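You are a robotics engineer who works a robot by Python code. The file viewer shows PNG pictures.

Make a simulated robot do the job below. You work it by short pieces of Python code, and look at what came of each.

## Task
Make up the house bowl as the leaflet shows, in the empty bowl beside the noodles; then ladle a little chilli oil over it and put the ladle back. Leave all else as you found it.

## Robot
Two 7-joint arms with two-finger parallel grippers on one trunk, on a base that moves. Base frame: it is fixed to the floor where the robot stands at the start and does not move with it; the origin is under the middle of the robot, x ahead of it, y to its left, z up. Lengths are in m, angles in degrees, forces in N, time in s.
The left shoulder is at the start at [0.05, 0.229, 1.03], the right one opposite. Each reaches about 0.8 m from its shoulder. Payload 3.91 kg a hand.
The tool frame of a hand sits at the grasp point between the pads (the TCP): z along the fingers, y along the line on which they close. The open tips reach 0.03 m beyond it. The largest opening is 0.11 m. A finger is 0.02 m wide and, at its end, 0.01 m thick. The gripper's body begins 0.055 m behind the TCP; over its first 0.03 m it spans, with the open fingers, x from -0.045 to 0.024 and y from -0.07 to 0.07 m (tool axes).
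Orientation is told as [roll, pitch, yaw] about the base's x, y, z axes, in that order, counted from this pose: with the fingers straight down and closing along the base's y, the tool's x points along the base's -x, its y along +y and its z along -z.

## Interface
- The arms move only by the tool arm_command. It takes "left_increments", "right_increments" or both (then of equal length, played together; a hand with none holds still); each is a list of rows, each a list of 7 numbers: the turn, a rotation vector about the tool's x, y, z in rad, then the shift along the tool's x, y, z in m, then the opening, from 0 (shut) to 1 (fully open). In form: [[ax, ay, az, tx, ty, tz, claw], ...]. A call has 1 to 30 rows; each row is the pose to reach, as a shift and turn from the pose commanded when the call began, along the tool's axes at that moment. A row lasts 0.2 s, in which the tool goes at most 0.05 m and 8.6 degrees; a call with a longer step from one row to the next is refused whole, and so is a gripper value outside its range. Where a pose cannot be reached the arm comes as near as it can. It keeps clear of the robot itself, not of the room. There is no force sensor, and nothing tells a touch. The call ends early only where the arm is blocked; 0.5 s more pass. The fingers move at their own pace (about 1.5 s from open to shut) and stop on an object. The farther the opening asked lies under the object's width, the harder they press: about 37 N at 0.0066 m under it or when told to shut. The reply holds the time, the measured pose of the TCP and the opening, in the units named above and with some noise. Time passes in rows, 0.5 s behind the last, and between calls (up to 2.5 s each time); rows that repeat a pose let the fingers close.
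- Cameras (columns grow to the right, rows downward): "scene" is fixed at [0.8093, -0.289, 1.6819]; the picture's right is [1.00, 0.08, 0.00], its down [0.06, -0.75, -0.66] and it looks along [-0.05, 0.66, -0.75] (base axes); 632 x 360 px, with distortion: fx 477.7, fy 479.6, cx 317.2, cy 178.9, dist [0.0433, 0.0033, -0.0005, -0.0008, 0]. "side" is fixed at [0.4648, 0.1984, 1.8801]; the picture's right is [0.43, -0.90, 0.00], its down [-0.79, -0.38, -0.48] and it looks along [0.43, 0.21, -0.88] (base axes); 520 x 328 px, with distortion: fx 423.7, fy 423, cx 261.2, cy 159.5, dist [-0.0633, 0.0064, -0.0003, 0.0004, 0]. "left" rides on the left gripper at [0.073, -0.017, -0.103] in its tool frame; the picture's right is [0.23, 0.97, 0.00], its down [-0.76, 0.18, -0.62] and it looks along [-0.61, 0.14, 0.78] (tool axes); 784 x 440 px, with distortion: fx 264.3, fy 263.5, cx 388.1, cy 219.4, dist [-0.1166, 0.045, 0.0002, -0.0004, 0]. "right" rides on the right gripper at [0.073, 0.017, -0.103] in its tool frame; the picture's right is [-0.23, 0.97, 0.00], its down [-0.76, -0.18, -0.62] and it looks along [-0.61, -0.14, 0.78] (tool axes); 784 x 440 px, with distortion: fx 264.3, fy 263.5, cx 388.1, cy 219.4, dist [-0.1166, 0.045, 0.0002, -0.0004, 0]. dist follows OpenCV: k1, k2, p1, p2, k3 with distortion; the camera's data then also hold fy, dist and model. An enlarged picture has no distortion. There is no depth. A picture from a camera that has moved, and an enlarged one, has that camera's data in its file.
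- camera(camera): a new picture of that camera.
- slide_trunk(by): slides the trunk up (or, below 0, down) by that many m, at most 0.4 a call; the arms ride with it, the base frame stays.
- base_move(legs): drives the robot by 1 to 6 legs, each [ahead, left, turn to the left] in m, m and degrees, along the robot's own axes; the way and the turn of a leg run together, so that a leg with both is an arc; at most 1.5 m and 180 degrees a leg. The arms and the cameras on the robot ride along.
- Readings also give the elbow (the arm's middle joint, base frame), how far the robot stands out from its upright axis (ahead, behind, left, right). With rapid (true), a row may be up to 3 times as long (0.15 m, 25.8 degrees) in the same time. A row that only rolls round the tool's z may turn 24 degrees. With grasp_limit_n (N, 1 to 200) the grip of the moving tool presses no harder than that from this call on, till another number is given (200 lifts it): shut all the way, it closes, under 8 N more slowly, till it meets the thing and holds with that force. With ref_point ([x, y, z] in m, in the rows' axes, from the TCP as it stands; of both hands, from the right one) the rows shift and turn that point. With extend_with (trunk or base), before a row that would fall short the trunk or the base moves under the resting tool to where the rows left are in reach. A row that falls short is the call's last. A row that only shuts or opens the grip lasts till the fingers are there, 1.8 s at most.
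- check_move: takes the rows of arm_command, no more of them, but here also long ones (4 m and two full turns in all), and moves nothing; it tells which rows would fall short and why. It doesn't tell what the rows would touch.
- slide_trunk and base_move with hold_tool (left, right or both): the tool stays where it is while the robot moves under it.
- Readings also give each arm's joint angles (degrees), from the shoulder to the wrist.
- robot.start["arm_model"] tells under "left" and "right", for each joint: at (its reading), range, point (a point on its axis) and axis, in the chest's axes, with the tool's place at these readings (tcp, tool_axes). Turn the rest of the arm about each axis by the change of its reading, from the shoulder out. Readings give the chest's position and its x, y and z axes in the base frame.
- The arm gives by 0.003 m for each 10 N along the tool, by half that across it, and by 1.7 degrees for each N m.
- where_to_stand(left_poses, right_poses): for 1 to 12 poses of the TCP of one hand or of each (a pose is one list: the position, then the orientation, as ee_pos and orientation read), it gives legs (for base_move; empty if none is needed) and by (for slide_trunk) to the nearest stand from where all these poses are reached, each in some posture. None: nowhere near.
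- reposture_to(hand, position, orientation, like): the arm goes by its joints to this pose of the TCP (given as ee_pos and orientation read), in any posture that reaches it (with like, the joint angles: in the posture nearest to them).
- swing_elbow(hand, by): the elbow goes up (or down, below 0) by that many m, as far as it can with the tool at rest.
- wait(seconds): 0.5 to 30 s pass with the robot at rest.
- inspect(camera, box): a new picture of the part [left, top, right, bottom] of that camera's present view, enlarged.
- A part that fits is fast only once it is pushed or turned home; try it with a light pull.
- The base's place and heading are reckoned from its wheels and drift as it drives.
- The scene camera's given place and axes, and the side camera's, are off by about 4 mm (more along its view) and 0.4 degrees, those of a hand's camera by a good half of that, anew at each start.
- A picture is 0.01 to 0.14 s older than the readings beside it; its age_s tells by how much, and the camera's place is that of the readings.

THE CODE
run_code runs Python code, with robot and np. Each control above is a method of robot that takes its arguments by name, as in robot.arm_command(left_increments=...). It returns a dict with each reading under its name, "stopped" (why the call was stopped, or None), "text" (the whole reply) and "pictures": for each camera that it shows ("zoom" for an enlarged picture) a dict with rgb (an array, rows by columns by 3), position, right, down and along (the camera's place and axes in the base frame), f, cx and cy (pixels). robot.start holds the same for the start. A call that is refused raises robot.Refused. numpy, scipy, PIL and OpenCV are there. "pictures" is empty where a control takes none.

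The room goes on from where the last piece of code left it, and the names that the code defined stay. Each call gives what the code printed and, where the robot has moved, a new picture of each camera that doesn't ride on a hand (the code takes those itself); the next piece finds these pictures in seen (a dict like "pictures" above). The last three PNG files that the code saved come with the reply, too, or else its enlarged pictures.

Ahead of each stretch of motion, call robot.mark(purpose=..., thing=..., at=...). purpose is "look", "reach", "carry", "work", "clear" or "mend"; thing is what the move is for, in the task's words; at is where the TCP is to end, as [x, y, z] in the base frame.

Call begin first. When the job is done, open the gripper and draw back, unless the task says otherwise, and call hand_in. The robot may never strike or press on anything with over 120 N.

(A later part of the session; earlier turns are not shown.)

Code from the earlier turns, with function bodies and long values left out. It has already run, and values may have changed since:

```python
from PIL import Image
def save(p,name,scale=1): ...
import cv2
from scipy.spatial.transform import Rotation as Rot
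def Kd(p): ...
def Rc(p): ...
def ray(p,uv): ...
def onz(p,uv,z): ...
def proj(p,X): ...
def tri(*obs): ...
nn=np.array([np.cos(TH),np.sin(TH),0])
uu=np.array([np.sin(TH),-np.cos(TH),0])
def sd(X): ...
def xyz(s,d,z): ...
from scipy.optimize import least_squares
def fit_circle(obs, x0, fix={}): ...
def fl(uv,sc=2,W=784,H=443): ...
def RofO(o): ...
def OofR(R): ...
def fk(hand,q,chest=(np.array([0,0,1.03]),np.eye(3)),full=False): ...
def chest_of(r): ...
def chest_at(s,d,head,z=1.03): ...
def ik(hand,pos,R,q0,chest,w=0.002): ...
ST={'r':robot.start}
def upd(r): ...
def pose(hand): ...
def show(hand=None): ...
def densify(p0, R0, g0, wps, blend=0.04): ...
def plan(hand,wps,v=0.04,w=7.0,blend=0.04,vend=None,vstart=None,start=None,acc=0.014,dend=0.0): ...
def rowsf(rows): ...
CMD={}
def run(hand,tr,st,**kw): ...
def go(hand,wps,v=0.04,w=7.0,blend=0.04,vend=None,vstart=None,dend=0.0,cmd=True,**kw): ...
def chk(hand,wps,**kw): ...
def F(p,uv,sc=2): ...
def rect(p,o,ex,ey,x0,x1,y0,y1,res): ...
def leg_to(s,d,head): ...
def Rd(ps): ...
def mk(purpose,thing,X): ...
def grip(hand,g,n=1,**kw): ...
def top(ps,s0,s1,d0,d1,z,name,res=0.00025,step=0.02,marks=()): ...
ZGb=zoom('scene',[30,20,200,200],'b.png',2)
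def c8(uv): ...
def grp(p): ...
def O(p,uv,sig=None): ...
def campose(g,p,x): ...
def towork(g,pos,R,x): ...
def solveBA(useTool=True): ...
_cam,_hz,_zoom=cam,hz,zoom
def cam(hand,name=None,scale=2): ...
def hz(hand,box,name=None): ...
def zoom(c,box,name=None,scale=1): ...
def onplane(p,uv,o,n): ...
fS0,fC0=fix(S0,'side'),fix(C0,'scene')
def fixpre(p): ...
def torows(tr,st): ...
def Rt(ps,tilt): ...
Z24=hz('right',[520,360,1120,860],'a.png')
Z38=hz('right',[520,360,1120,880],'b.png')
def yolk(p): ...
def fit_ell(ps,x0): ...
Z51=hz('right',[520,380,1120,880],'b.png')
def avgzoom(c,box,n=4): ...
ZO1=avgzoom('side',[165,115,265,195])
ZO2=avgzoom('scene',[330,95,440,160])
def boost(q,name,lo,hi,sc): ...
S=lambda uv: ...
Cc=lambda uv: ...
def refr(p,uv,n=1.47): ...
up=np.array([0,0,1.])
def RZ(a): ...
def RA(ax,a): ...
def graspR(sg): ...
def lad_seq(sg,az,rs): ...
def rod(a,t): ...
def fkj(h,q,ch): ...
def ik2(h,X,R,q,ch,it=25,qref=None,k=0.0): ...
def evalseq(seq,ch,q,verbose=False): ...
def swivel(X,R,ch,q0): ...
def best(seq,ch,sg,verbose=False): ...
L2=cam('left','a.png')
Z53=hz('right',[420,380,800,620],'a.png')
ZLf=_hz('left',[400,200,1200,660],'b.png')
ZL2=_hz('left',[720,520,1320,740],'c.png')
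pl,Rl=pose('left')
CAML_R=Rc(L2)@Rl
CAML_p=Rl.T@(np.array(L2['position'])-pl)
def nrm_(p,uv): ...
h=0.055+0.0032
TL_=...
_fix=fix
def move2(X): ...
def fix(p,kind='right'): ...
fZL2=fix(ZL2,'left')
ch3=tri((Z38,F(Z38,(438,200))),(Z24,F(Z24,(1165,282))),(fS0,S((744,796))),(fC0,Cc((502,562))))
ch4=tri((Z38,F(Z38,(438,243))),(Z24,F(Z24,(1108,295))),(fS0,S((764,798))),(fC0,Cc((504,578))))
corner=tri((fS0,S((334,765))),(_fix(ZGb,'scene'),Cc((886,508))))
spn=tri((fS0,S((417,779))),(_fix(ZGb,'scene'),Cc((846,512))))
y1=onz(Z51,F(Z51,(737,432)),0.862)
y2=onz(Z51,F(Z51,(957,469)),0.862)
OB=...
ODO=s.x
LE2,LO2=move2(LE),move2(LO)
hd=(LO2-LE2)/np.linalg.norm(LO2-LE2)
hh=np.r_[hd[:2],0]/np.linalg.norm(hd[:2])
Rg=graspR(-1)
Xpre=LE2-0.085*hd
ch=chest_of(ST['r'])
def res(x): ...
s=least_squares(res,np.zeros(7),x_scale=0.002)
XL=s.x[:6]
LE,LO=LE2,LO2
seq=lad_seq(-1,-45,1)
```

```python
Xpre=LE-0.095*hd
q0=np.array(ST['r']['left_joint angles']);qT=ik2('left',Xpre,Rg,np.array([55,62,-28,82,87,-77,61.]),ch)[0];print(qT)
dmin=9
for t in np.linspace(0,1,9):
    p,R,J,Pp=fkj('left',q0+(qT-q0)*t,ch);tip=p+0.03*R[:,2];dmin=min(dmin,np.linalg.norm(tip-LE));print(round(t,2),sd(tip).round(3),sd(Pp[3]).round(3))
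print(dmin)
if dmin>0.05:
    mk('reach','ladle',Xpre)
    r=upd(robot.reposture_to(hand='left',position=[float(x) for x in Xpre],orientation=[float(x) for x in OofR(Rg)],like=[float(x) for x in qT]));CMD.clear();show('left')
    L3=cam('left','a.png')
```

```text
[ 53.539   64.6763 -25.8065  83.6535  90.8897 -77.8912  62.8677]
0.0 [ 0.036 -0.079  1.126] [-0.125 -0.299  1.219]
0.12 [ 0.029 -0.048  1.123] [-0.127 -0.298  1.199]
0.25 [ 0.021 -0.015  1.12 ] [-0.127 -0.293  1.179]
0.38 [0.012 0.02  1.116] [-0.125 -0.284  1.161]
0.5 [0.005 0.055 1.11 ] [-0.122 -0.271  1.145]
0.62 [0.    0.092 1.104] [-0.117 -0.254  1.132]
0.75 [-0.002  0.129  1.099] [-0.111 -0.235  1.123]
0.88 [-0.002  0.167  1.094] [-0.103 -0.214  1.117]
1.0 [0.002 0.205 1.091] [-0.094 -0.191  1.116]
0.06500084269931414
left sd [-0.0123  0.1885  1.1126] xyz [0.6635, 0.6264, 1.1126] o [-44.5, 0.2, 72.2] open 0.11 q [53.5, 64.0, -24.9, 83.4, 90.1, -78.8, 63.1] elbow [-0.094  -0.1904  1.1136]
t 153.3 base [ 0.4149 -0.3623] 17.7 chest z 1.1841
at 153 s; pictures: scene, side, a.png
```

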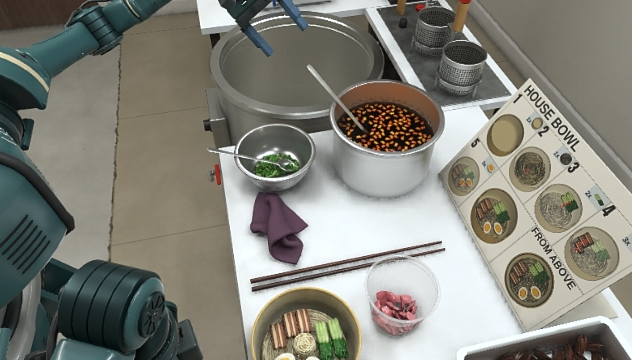

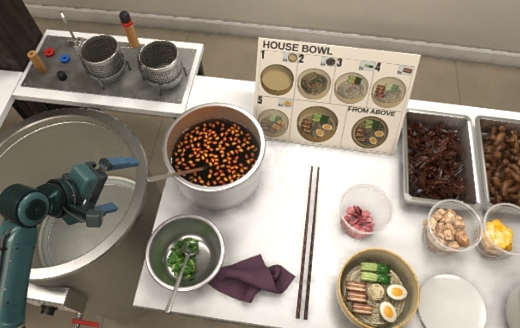

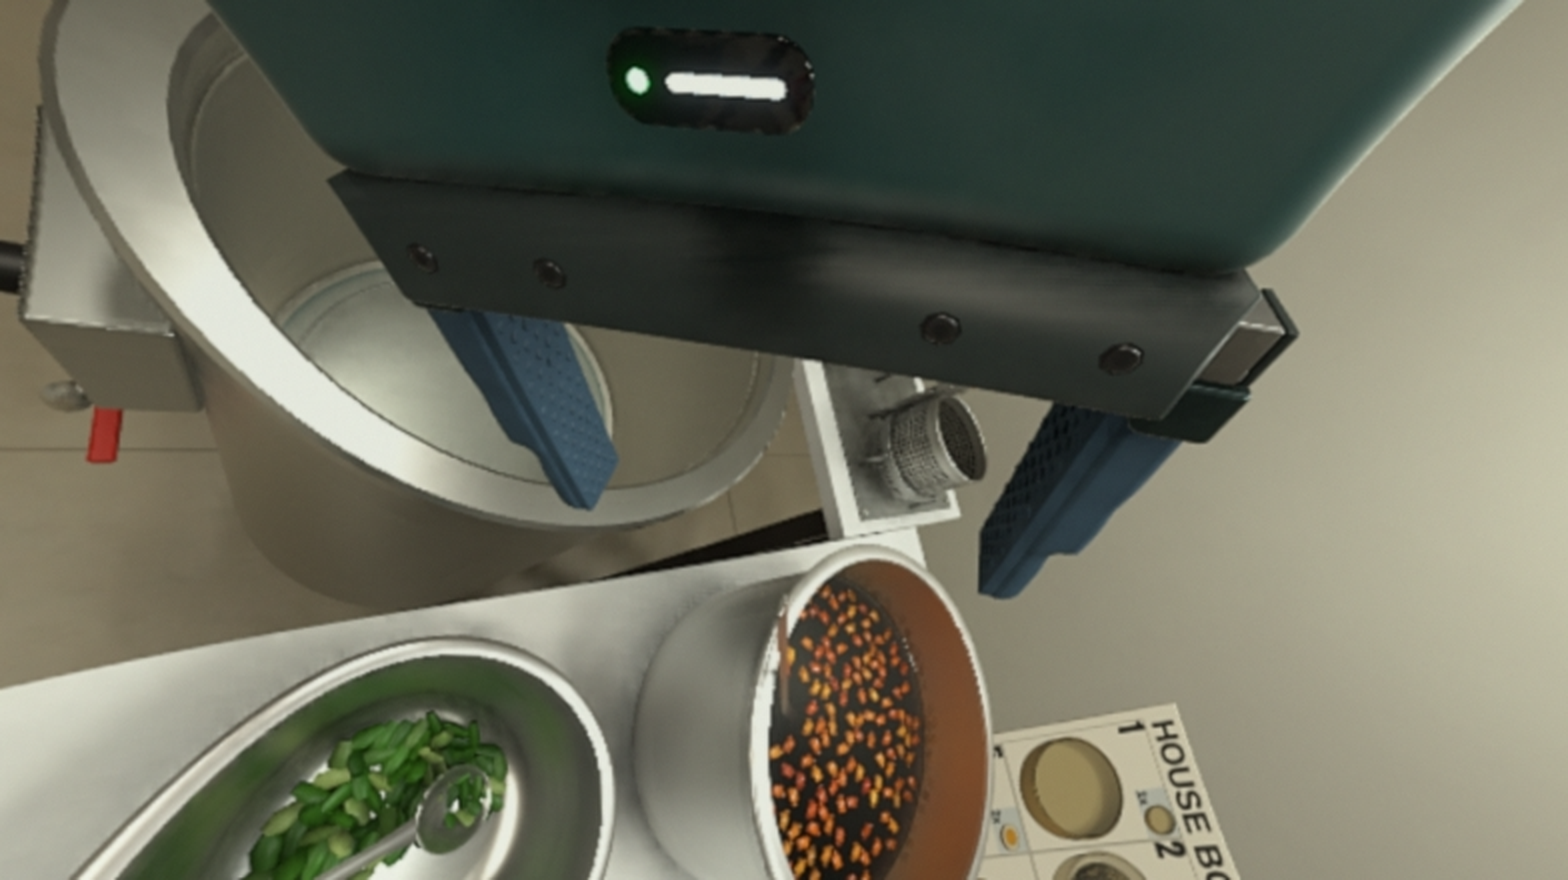

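```python
ZL3=hz('left',[660,570,920,730],'a.png')
ZS3=zoom('side',[95,145,215,221],'b.png',2.5)
ZC3=zoom('scene',[230,0,400,140],'c.png',2)
```

```text
at 153 s; pictures: a.png, b.png, c.png
```

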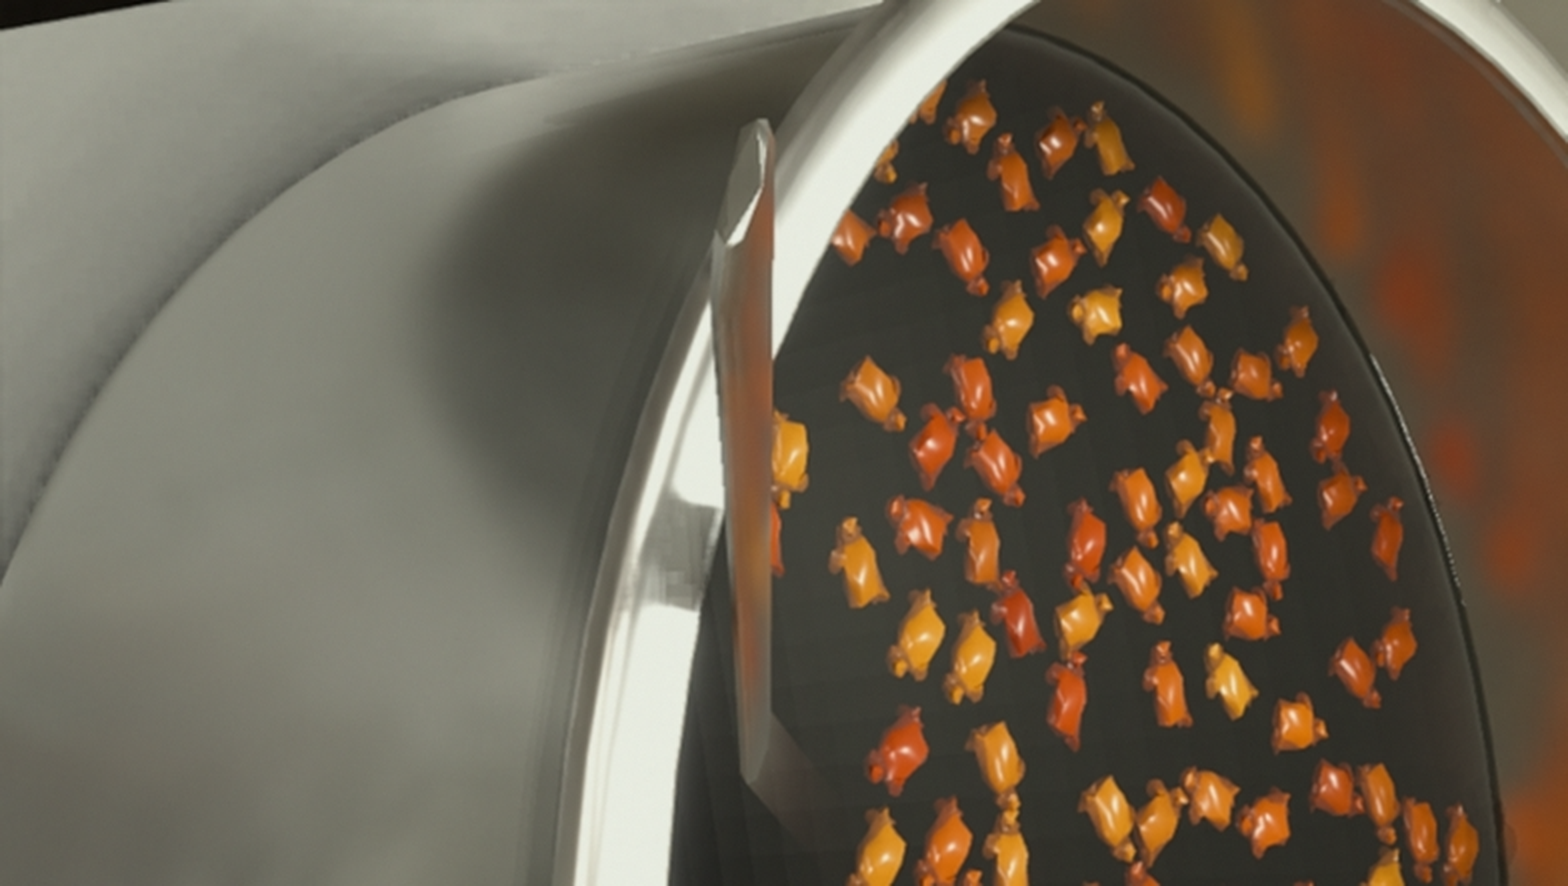

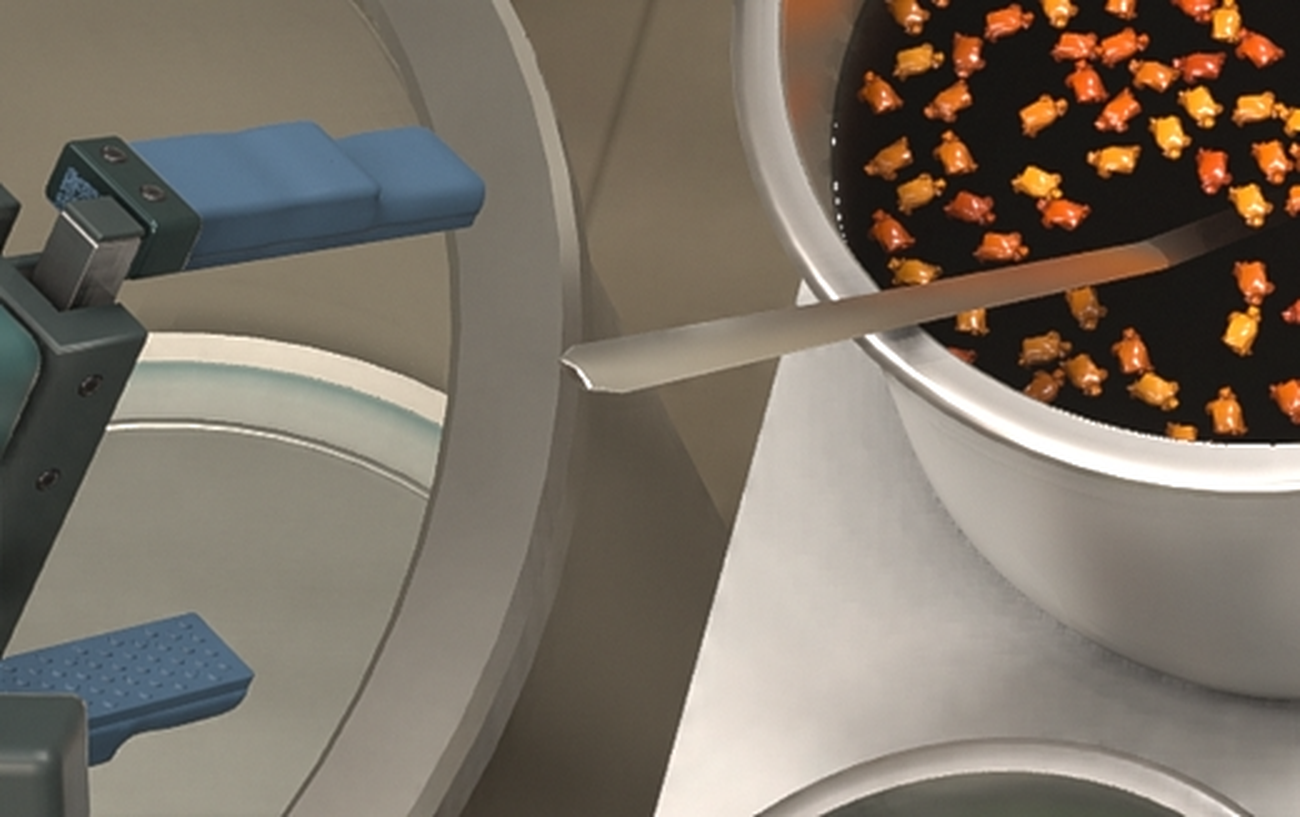

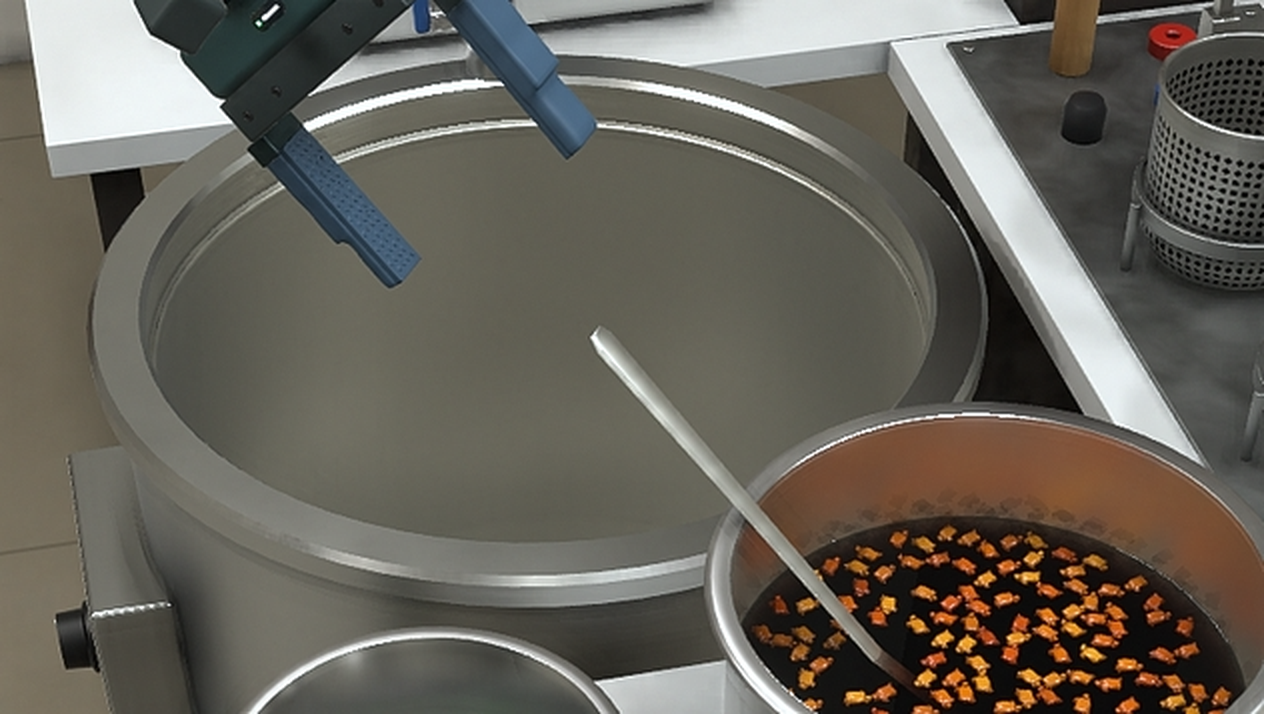

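```python
pl,Rl=pose('left');T=lambda X:(Rl.T@(X-pl)).round(4)
tips=[]
for nm,a,b,exp in [('low near',(252,676),(401,282),(0.0098,0.056,0.0295)),('low far',(193,613),(420,259),(-0.0098,0.056,0.0295)),('up near',(470,226),(568,159),(0.0098,-0.056,0.0295))]:
    X,e=tri((ZS3,S(a)),(ZC3,Cc(b)));print(nm,T(X),e);tips.append(T(X)-np.array(exp))
bias=np.mean(tips,0);print('bias',bias)
for nm,a,b,c in [('end far',(562,361),(600,326),(764,120)),('end near',(591,388),(590,338),(728,243)),('oil near',(1170,264),(872,662),(750,781)),('oil far',(1146,241),(884,649),(771,708))]:
    X,e=tri((ZS3,S(a)),(ZC3,Cc(b)));X3,e3=tri((ZS3,S(a)),(ZC3,Cc(b)),(ZL3,F(ZL3,c)))
    o,v=ray(ZL3,F(ZL3,c));Xh=o+v*((X-o)@v)
    print(nm,T(X)-bias,e,'hand ray',T(Xh))
```

```text
low near [0.0124 0.0551 0.0274] [0.0012, 0.0012]
low far [-0.0068  0.055   0.0276] [0.0013, 0.0013]
up near [ 0.0127 -0.0575  0.0277] [0.0006, 0.0006]
bias [ 0.0028 -0.0011 -0.0019]
end far [-0.0052  0.0009  0.0976] [0.0007, 0.0007] hand ray [-0.006   0.0017  0.0941]
end near [0.0045 0.0007 0.0971] [0.0011, 0.0011] hand ray [0.0039 0.002  0.0937]
oil near [0.0038 0.0017 0.2962] [0.0013, 0.0013] hand ray [0.002  0.0029 0.2934]
oil far [-0.0066  0.0013  0.298 ] [0.0001, 0.0001] hand ray [-0.0075  0.0023  0.2952]
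at 153 s; pictures: none, as the robot has not moved
```

```python
LE=pl+Rl@np.array([-0.0007,0.0012,0.096]);LO=pl+Rl@np.array([-0.002,0.002,0.296])
hd=(LO-LE)/np.linalg.norm(LO-LE);hh=np.r_[hd[:2],0]/np.linalg.norm(hd[:2]);side=np.cross(up,hh);Rg=graspR(-1)
Xg=LE+0.035*hd-0.0005*Rg[:,1];mk('reach','ladle',Xg)
go('left',[(LE-0.035*hd,Rg,0.45),(Xg,Rg,0.22)],v=0.022,vend=0.005);show('left')
ZL4=hz('left',[560,340,1060,760],'b.png')
grip('left',0.0,grasp_limit_n=200);show('left')
ZL5=hz('left',[560,340,1060,760],'a.png')
PG,RG=pose('left');CMDG=CMD['left']
```

```text
left sd [0.0415 0.2633 1.0175] xyz [0.751, 0.5976, 1.0175] o [-44.1, -0.2, 72.3] open 0.0248 q [53.5, 49.0, -31.8, 72.1, 79.2, -69.0, 59.8] elbow [-0.0466 -0.1352  1.0704]
t 155.1 base [ 0.4149 -0.3623] 17.7 chest z 1.1842
left sd [0.0415 0.2616 1.0179] xyz [0.7494, 0.5971, 1.0179] o [-44.0, -0.1, 72.4] open 0.003 q [53.6, 49.1, -31.8, 72.2, 79.1, -69.1, 59.9] elbow [-0.0464 -0.1327  1.074 ]
t 155.9 base [ 0.4149 -0.3623] 17.7 chest z 1.1842
at 156 s; pictures: scene, side, b.png, a.png
```

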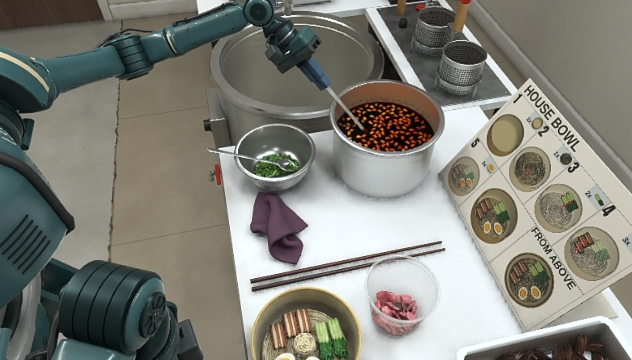

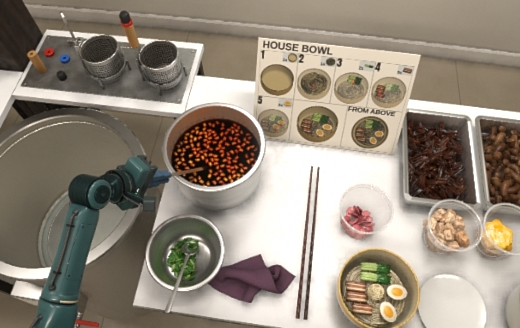

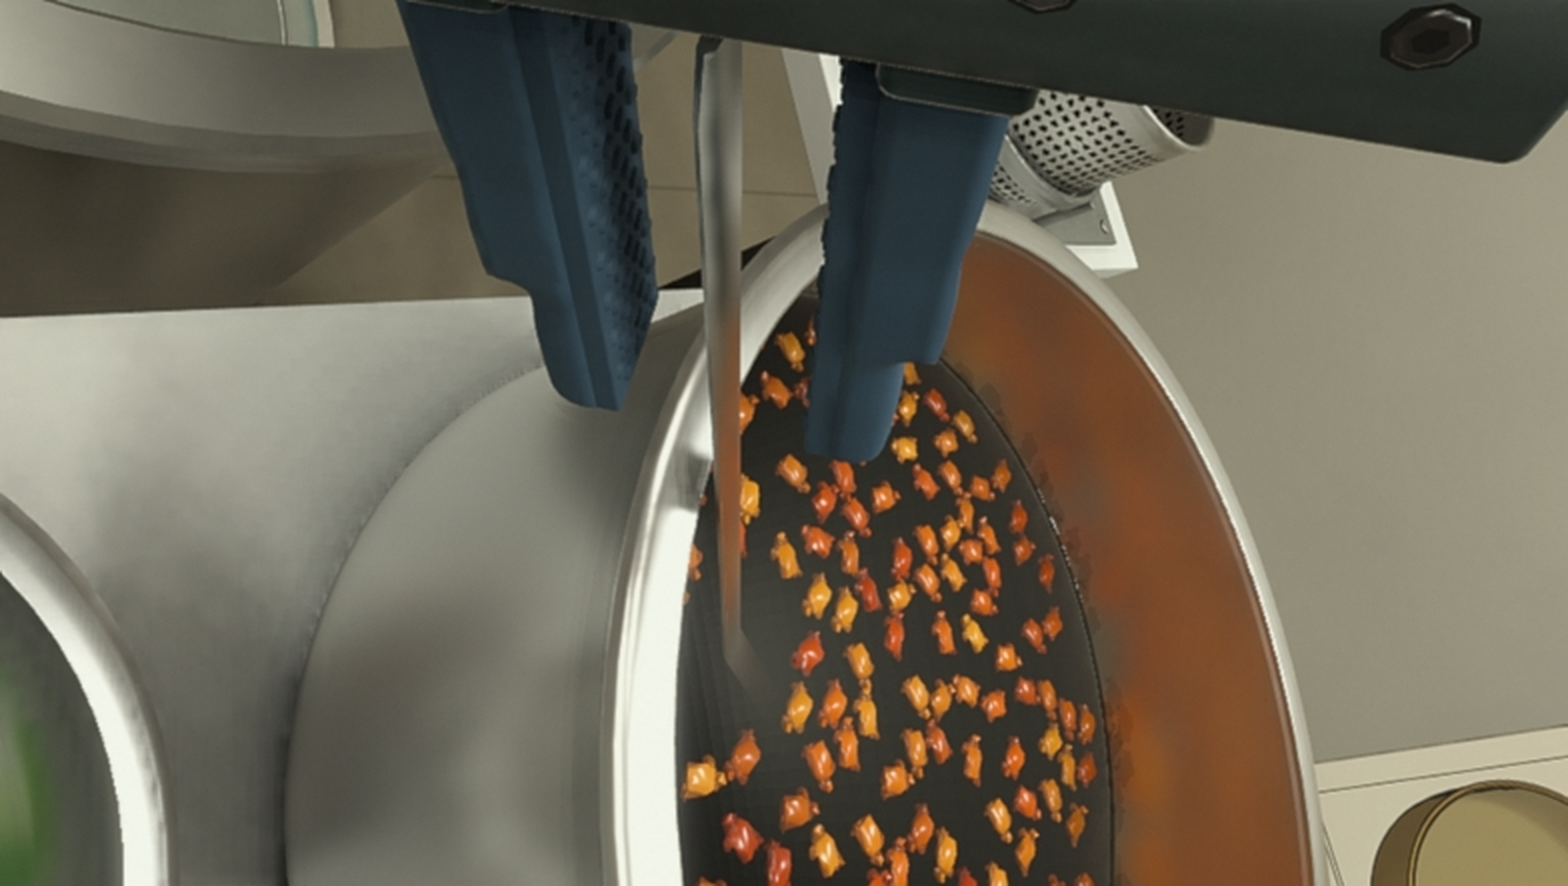

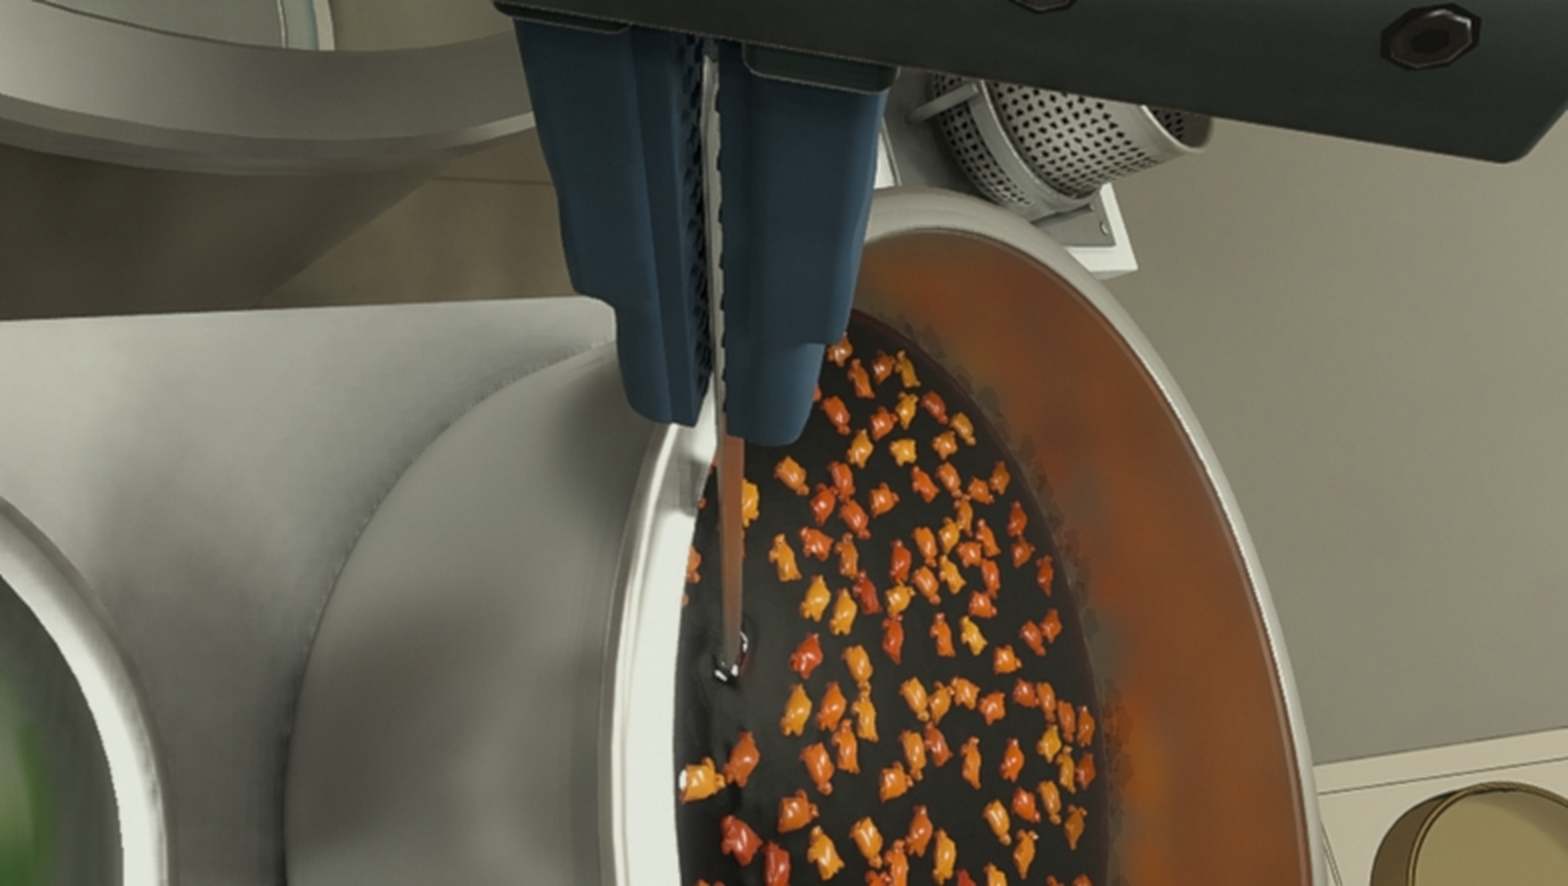

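```python
fw=RA(side,-10)@hh;cup0=LO+hd*0.09+fw*0.0345;cl=Rg.T@(cup0-Xg);print(cl,sd(cup0))
def PC(c,R): return (np.array(c)-R@cl,R,0)
lev=RA(side,10)@Rg
c1=np.r_[cup0[:2],0.955]
wp=[PC(cup0+[0,0,0.03],RA(side,3)@Rg),PC(c1,lev)]
mk('work','ladle',wp[-1][0])
go('left',wp,v=0.014,w=3,vstart=0.004,vend=0.004);show('left')
ZL6=hz('left',[620,560,980,800],'a.png')
ZS6=zoom('side',[175,110,265,180],'b.png',2.5)
ZC6=zoom('scene',[335,80,441,150],'c.png',2)
```

```text
[-0.     -0.028   0.2744] [0.1612 0.4367 0.8416]
left sd [0.061  0.2908 1.1646] xyz [0.7831, 0.5873, 1.1646] o [-34.3, -0.5, 72.3] open 0.0029 q [83.9, 37.0, -39.0, 52.9, 70.4, -92.1, 62.4] elbow [ 0.0081 -0.0565  1.1729]
t 159.4 base [ 0.4149 -0.3623] 17.7 chest z 1.1842
at 161 s; pictures: scene, side, a.png, b.png, c.png
```

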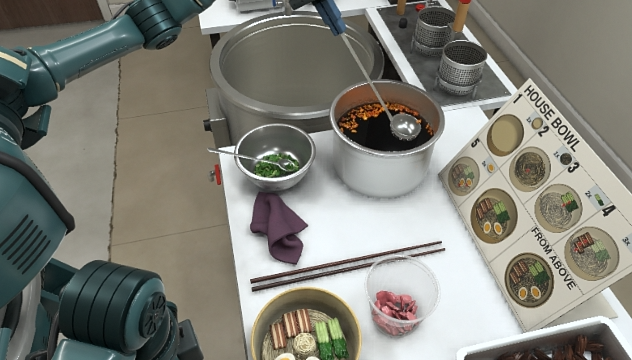

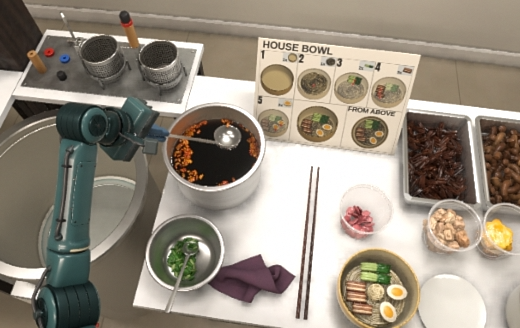

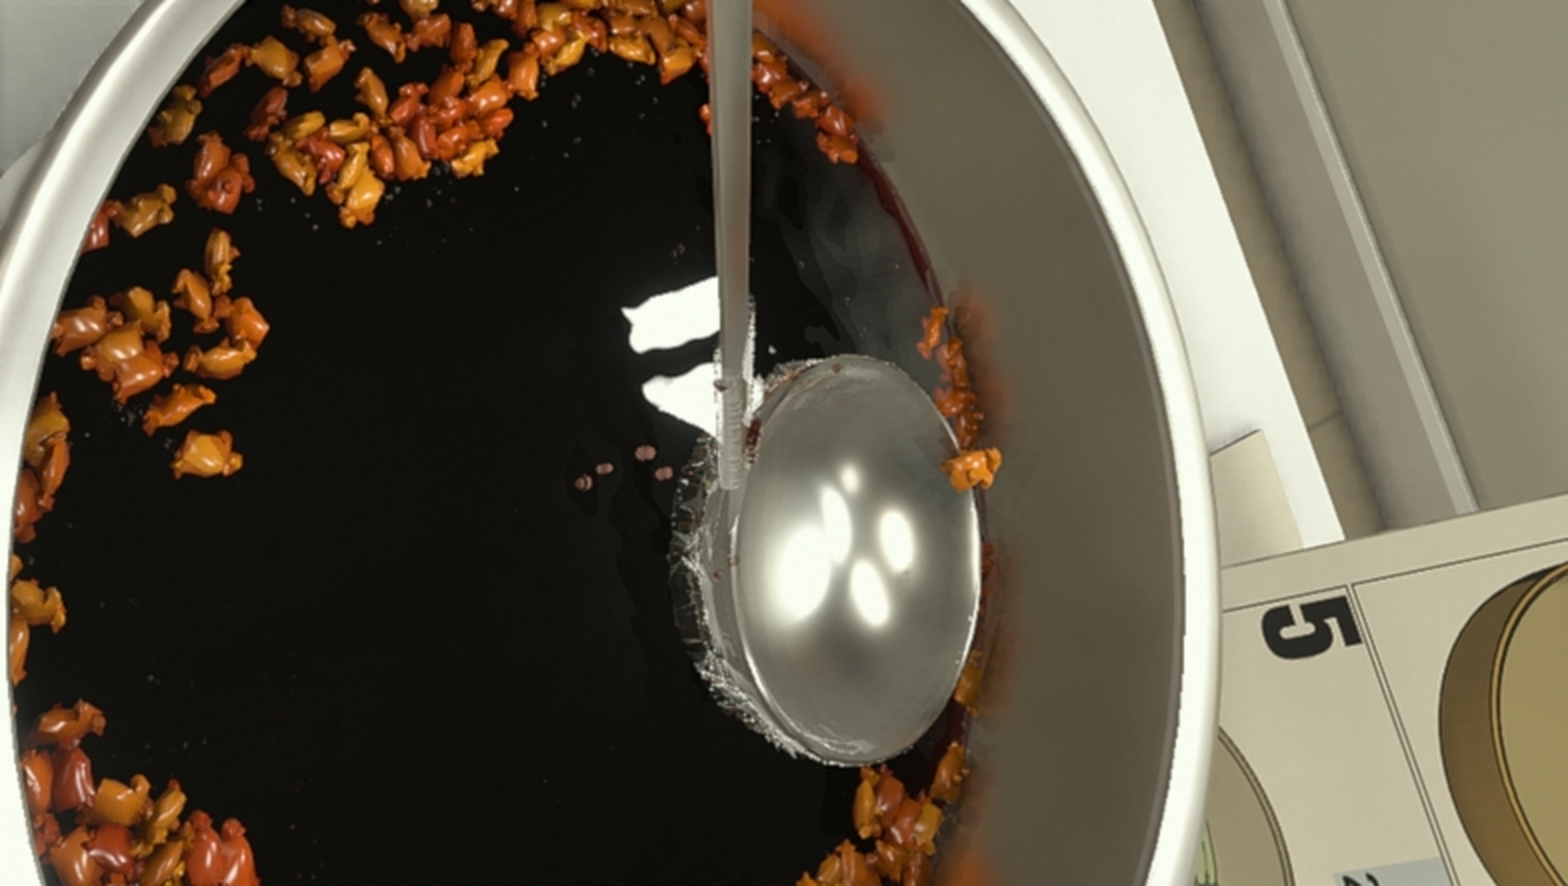

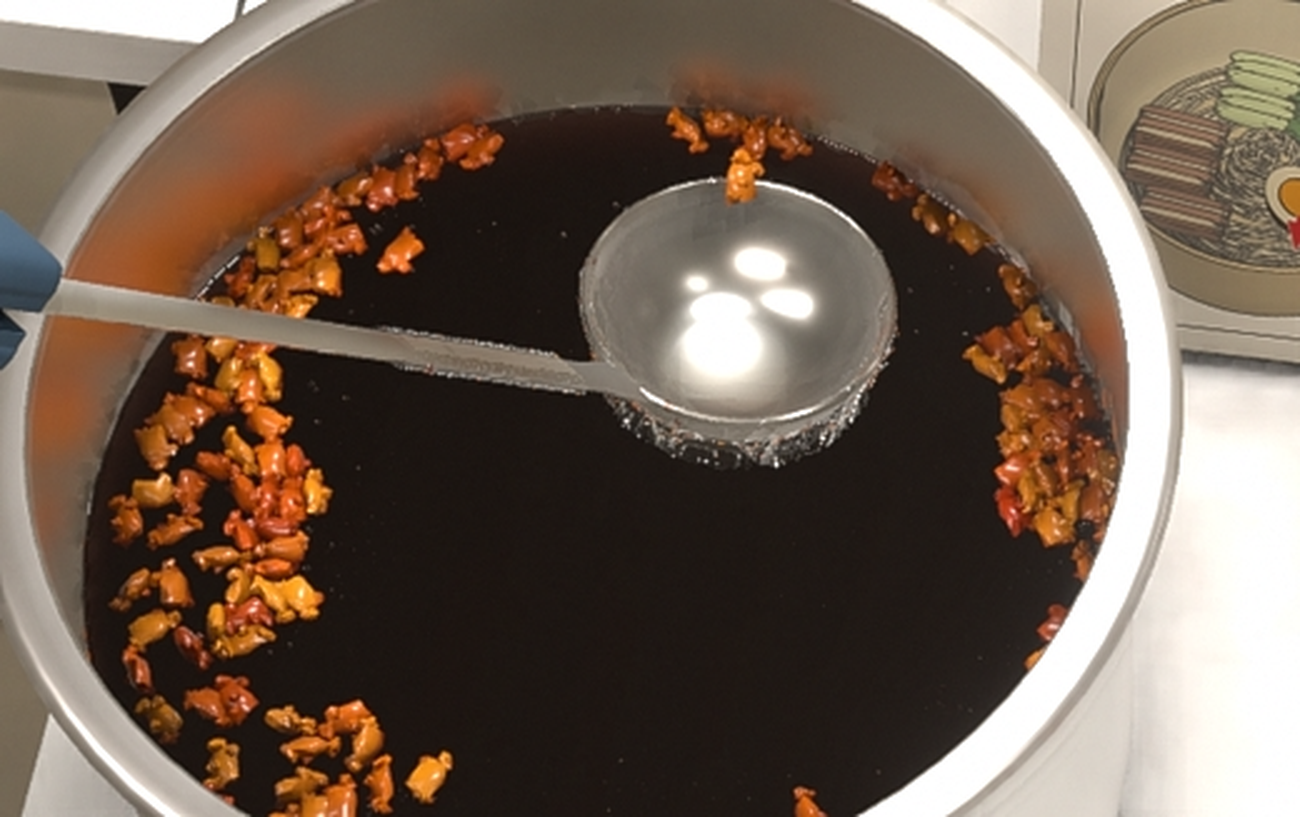

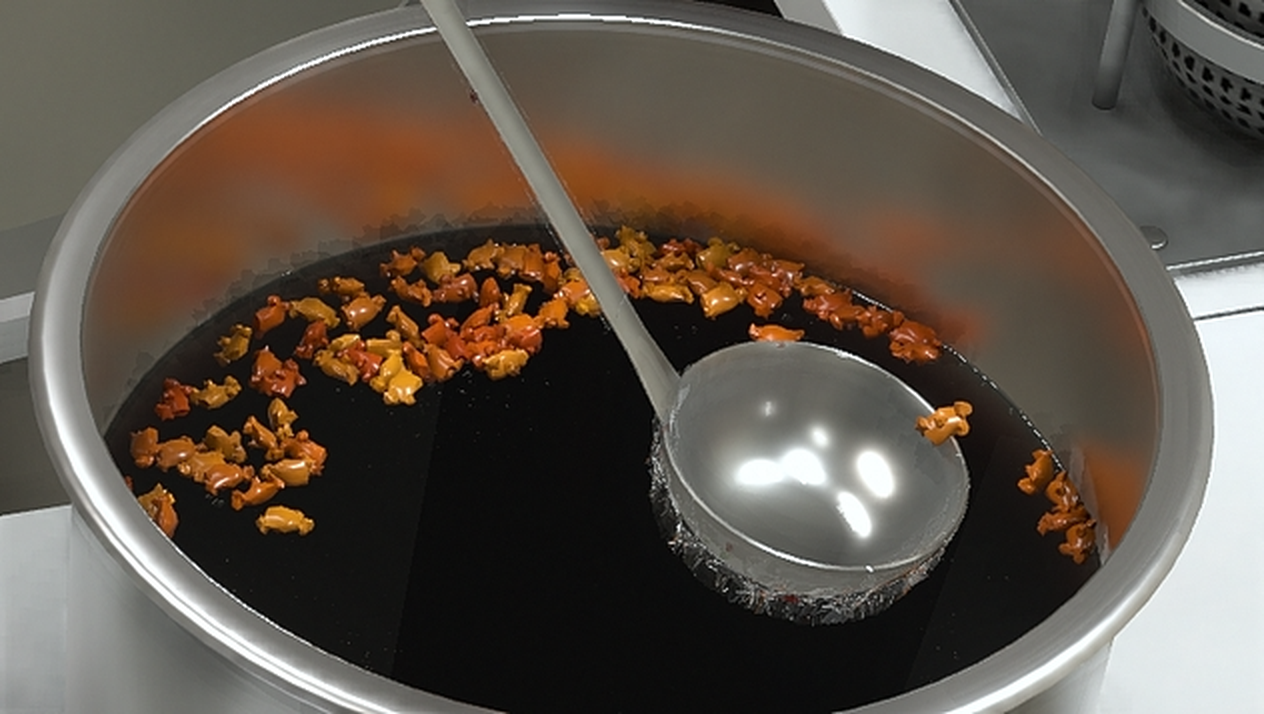

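```python
rL=[F(ZL6,x) for x in [(845,356),(910,378),(960,445),(981,540),(968,650),(925,730),(850,764),(790,735),(750,665),(733,570),(745,460),(785,385)]]
rS=[S(x) for x in [(730,178),(810,192),(870,235),(897,300),(880,365),(820,410),(740,423),(660,405),(600,355),(583,290),(605,230),(660,192)]]
rC=[Cc(x) for x in [(780,341),(860,355),(930,405),(969,480),(955,535),(900,567),(830,565),(750,535),(685,480),(664,425),(690,368)]]
def fit3(obs,x0):
    rs=[ray(p,uv) for p,uvs in obs for uv in uvs];gi=[k for k,(p,uvs) in enumerate(obs) for uv in uvs]
    def res(x):
        n=up+x[4]*hh+x[5]*side;n/=np.linalg.norm(n);out=[]
        for (o,v),k in zip(rs,gi):
            c=x[:3]+x[6+3*k:9+3*k];out.append((np.linalg.norm(o+v*((c-o)@n)/(v@n)-c)-x[3])/0.0004)
        return np.r_[out,x[6:]/0.002]
    s=least_squares(res,np.r_[x0,np.zeros(3*len(obs))],x_scale=0.01);x=s.x;n=up+x[4]*hh+x[5]*side
    return x[:3],x[3],n/np.linalg.norm(n),np.abs(s.fun).max()
cc,cr,cn,e=fit3([(ZL6,rL),(ZS6,rS),(ZC6,rC)],np.r_[c1,0.035,0,0]);pl,Rl=pose('left')
print(sd(cc),cr,'tilt fwd',np.degrees(np.arctan2(cn@hh,cn[2])),'side',np.degrees(np.arctan2(cn@side,cn[2])),e);print('tool',Rl.T@(cc-pl),Rl.T@cn)
ZL7=hz('left',[750,650,880,780],'a.png')
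ZS7=zoom('side',[208,118,248,156],'b.png',2.5)
ZC7=zoom('scene',[382,106,428,146],'c.png',2)
```

```text
[0.1644 0.4384 0.947 ] 0.03506831301205268 tilt fwd 9.931170264679285 side 0.515278010429146 2.48721304747913
tool [ 0.0014 -0.0263  0.2813] [-0.0181 -0.6974 -0.7164]
at 162 s; pictures: a.png, b.png, c.png
```

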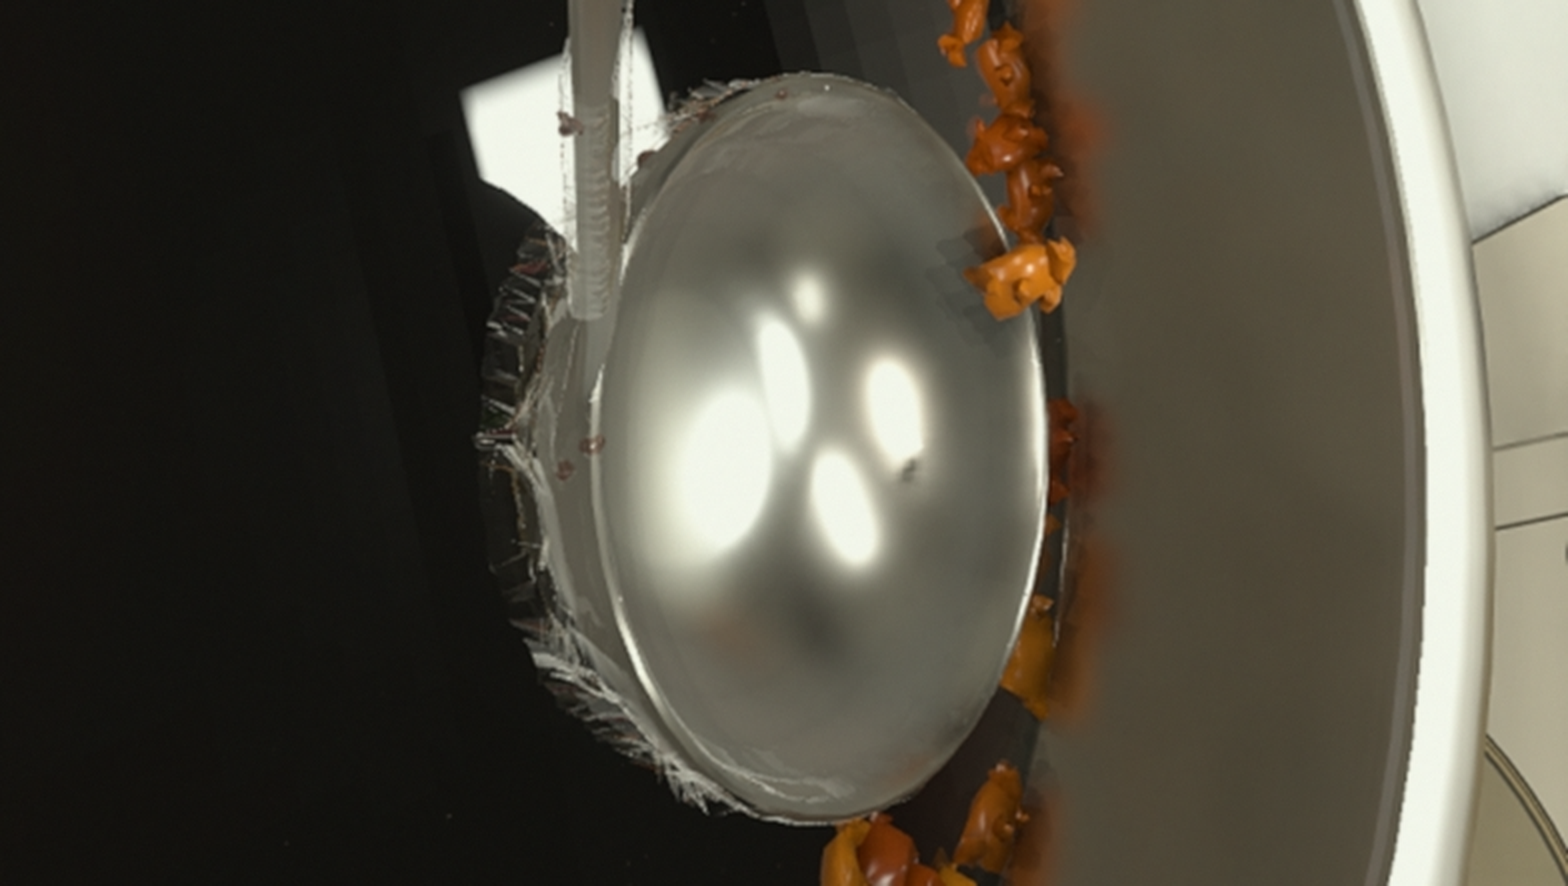

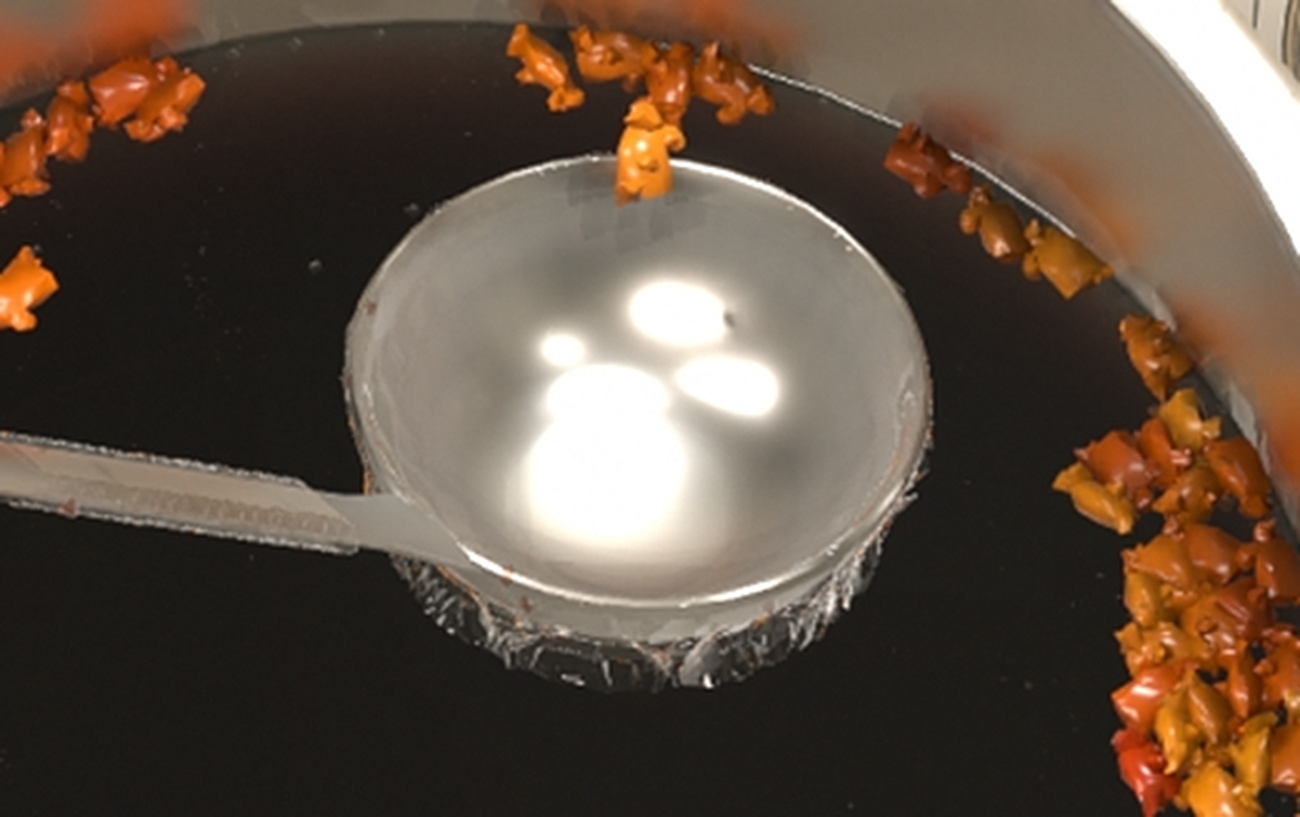

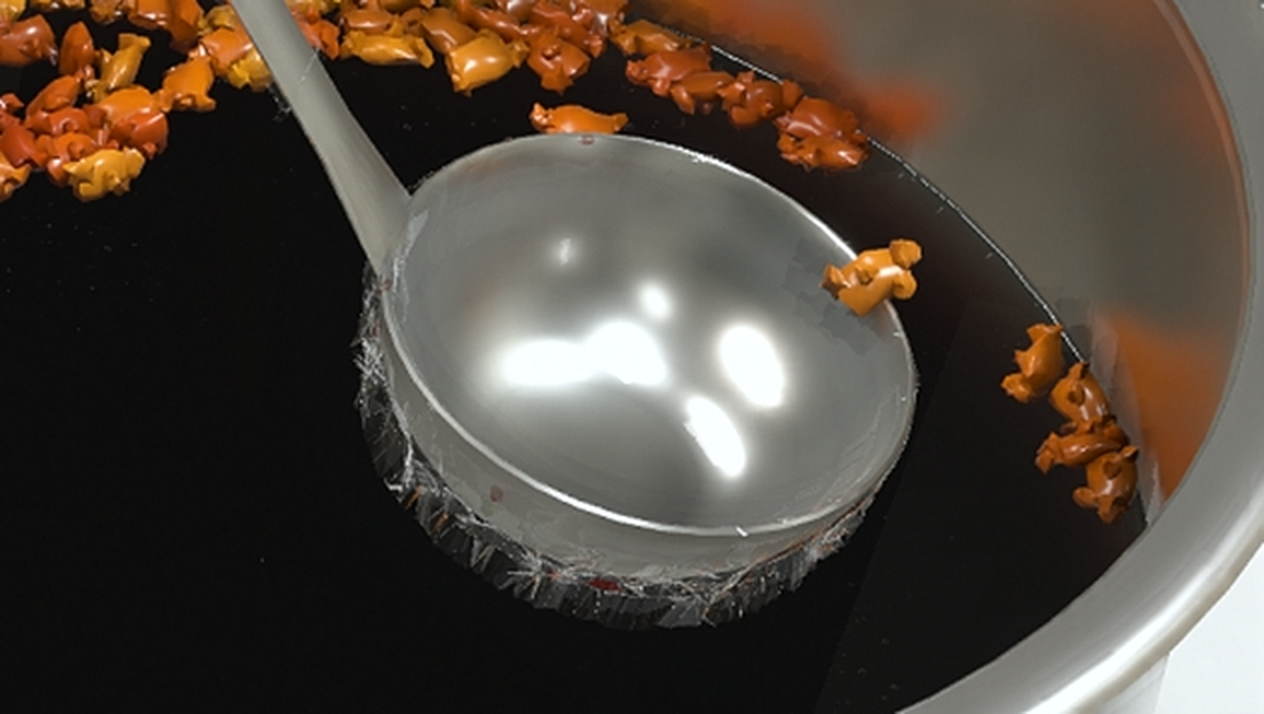

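```python
ZO1b=avgzoom('side',[165,115,265,195]);ZO2b=avgzoom('scene',[330,95,440,160])
def pair(a,b,box,name,sc,hi=160):
    l,t,r_,bb=box;x=np.vstack([a['avg'][t:bb,l:r_],b['avg'][t:bb,l:r_]]);x=(np.clip(x/hi,0,1)**0.7*255).astype(np.uint8)
    im=Image.fromarray(x);im.resize((im.width*sc,im.height*sc),Image.BICUBIC).save(name)
pair(ZO1,ZO1b,(190,0,350,50),'a.png',8);pair(ZO2,ZO2b,(460,70,600,160),'b.png',6)
for x in (215,235,255,270):
    print(x,ZO1['avg'][10:30,x-2:x+3].mean((1,2)).round(0),ZO1b['avg'][10:30,x-2:x+3].mean((1,2)).round(0),sep='\n')
print(ST['r']['time_s'])
```

```text
215
[92. 92. 93. 93. 94. 87. 84. 84. 82. 81. 80. 83. 76. 53. 47. 50. 47. 44.
 41. 40.]
[ 85.  84.  84.  82.  81.  81.  80.  76.  72.  68.  63.  57.  54.  63.
  73.  75.  95. 112. 128. 112.]
235
[89. 90. 90. 89. 86. 80. 80. 79. 57. 44. 49. 48. 47. 45. 43. 38. 34. 33.
 32. 32.]
[82. 81. 81. 81. 79. 79. 79. 79. 81. 69. 47. 49. 54. 50. 44. 43. 42. 40.
 38. 37.]
255
[90. 89. 86. 83. 85. 67. 43. 42. 45. 40. 37. 38. 36. 36. 35. 34. 32. 31.
 31. 30.]
[82. 82. 82. 82. 83. 89. 93. 62. 43. 49. 49. 46. 44. 42. 41. 39. 37. 36.
 35. 34.]
270
[81. 81. 80. 84. 74. 48. 46. 48. 47. 44. 42. 40. 37. 36. 33. 33. 39. 54.
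 74. 77.]
[84. 86. 88. 90. 91. 94. 69. 44. 49. 48. 46. 44. 42. 40. 39. 38. 36. 35.
 33. 33.]
159.4
at 162 s; pictures: a.png, b.png
```

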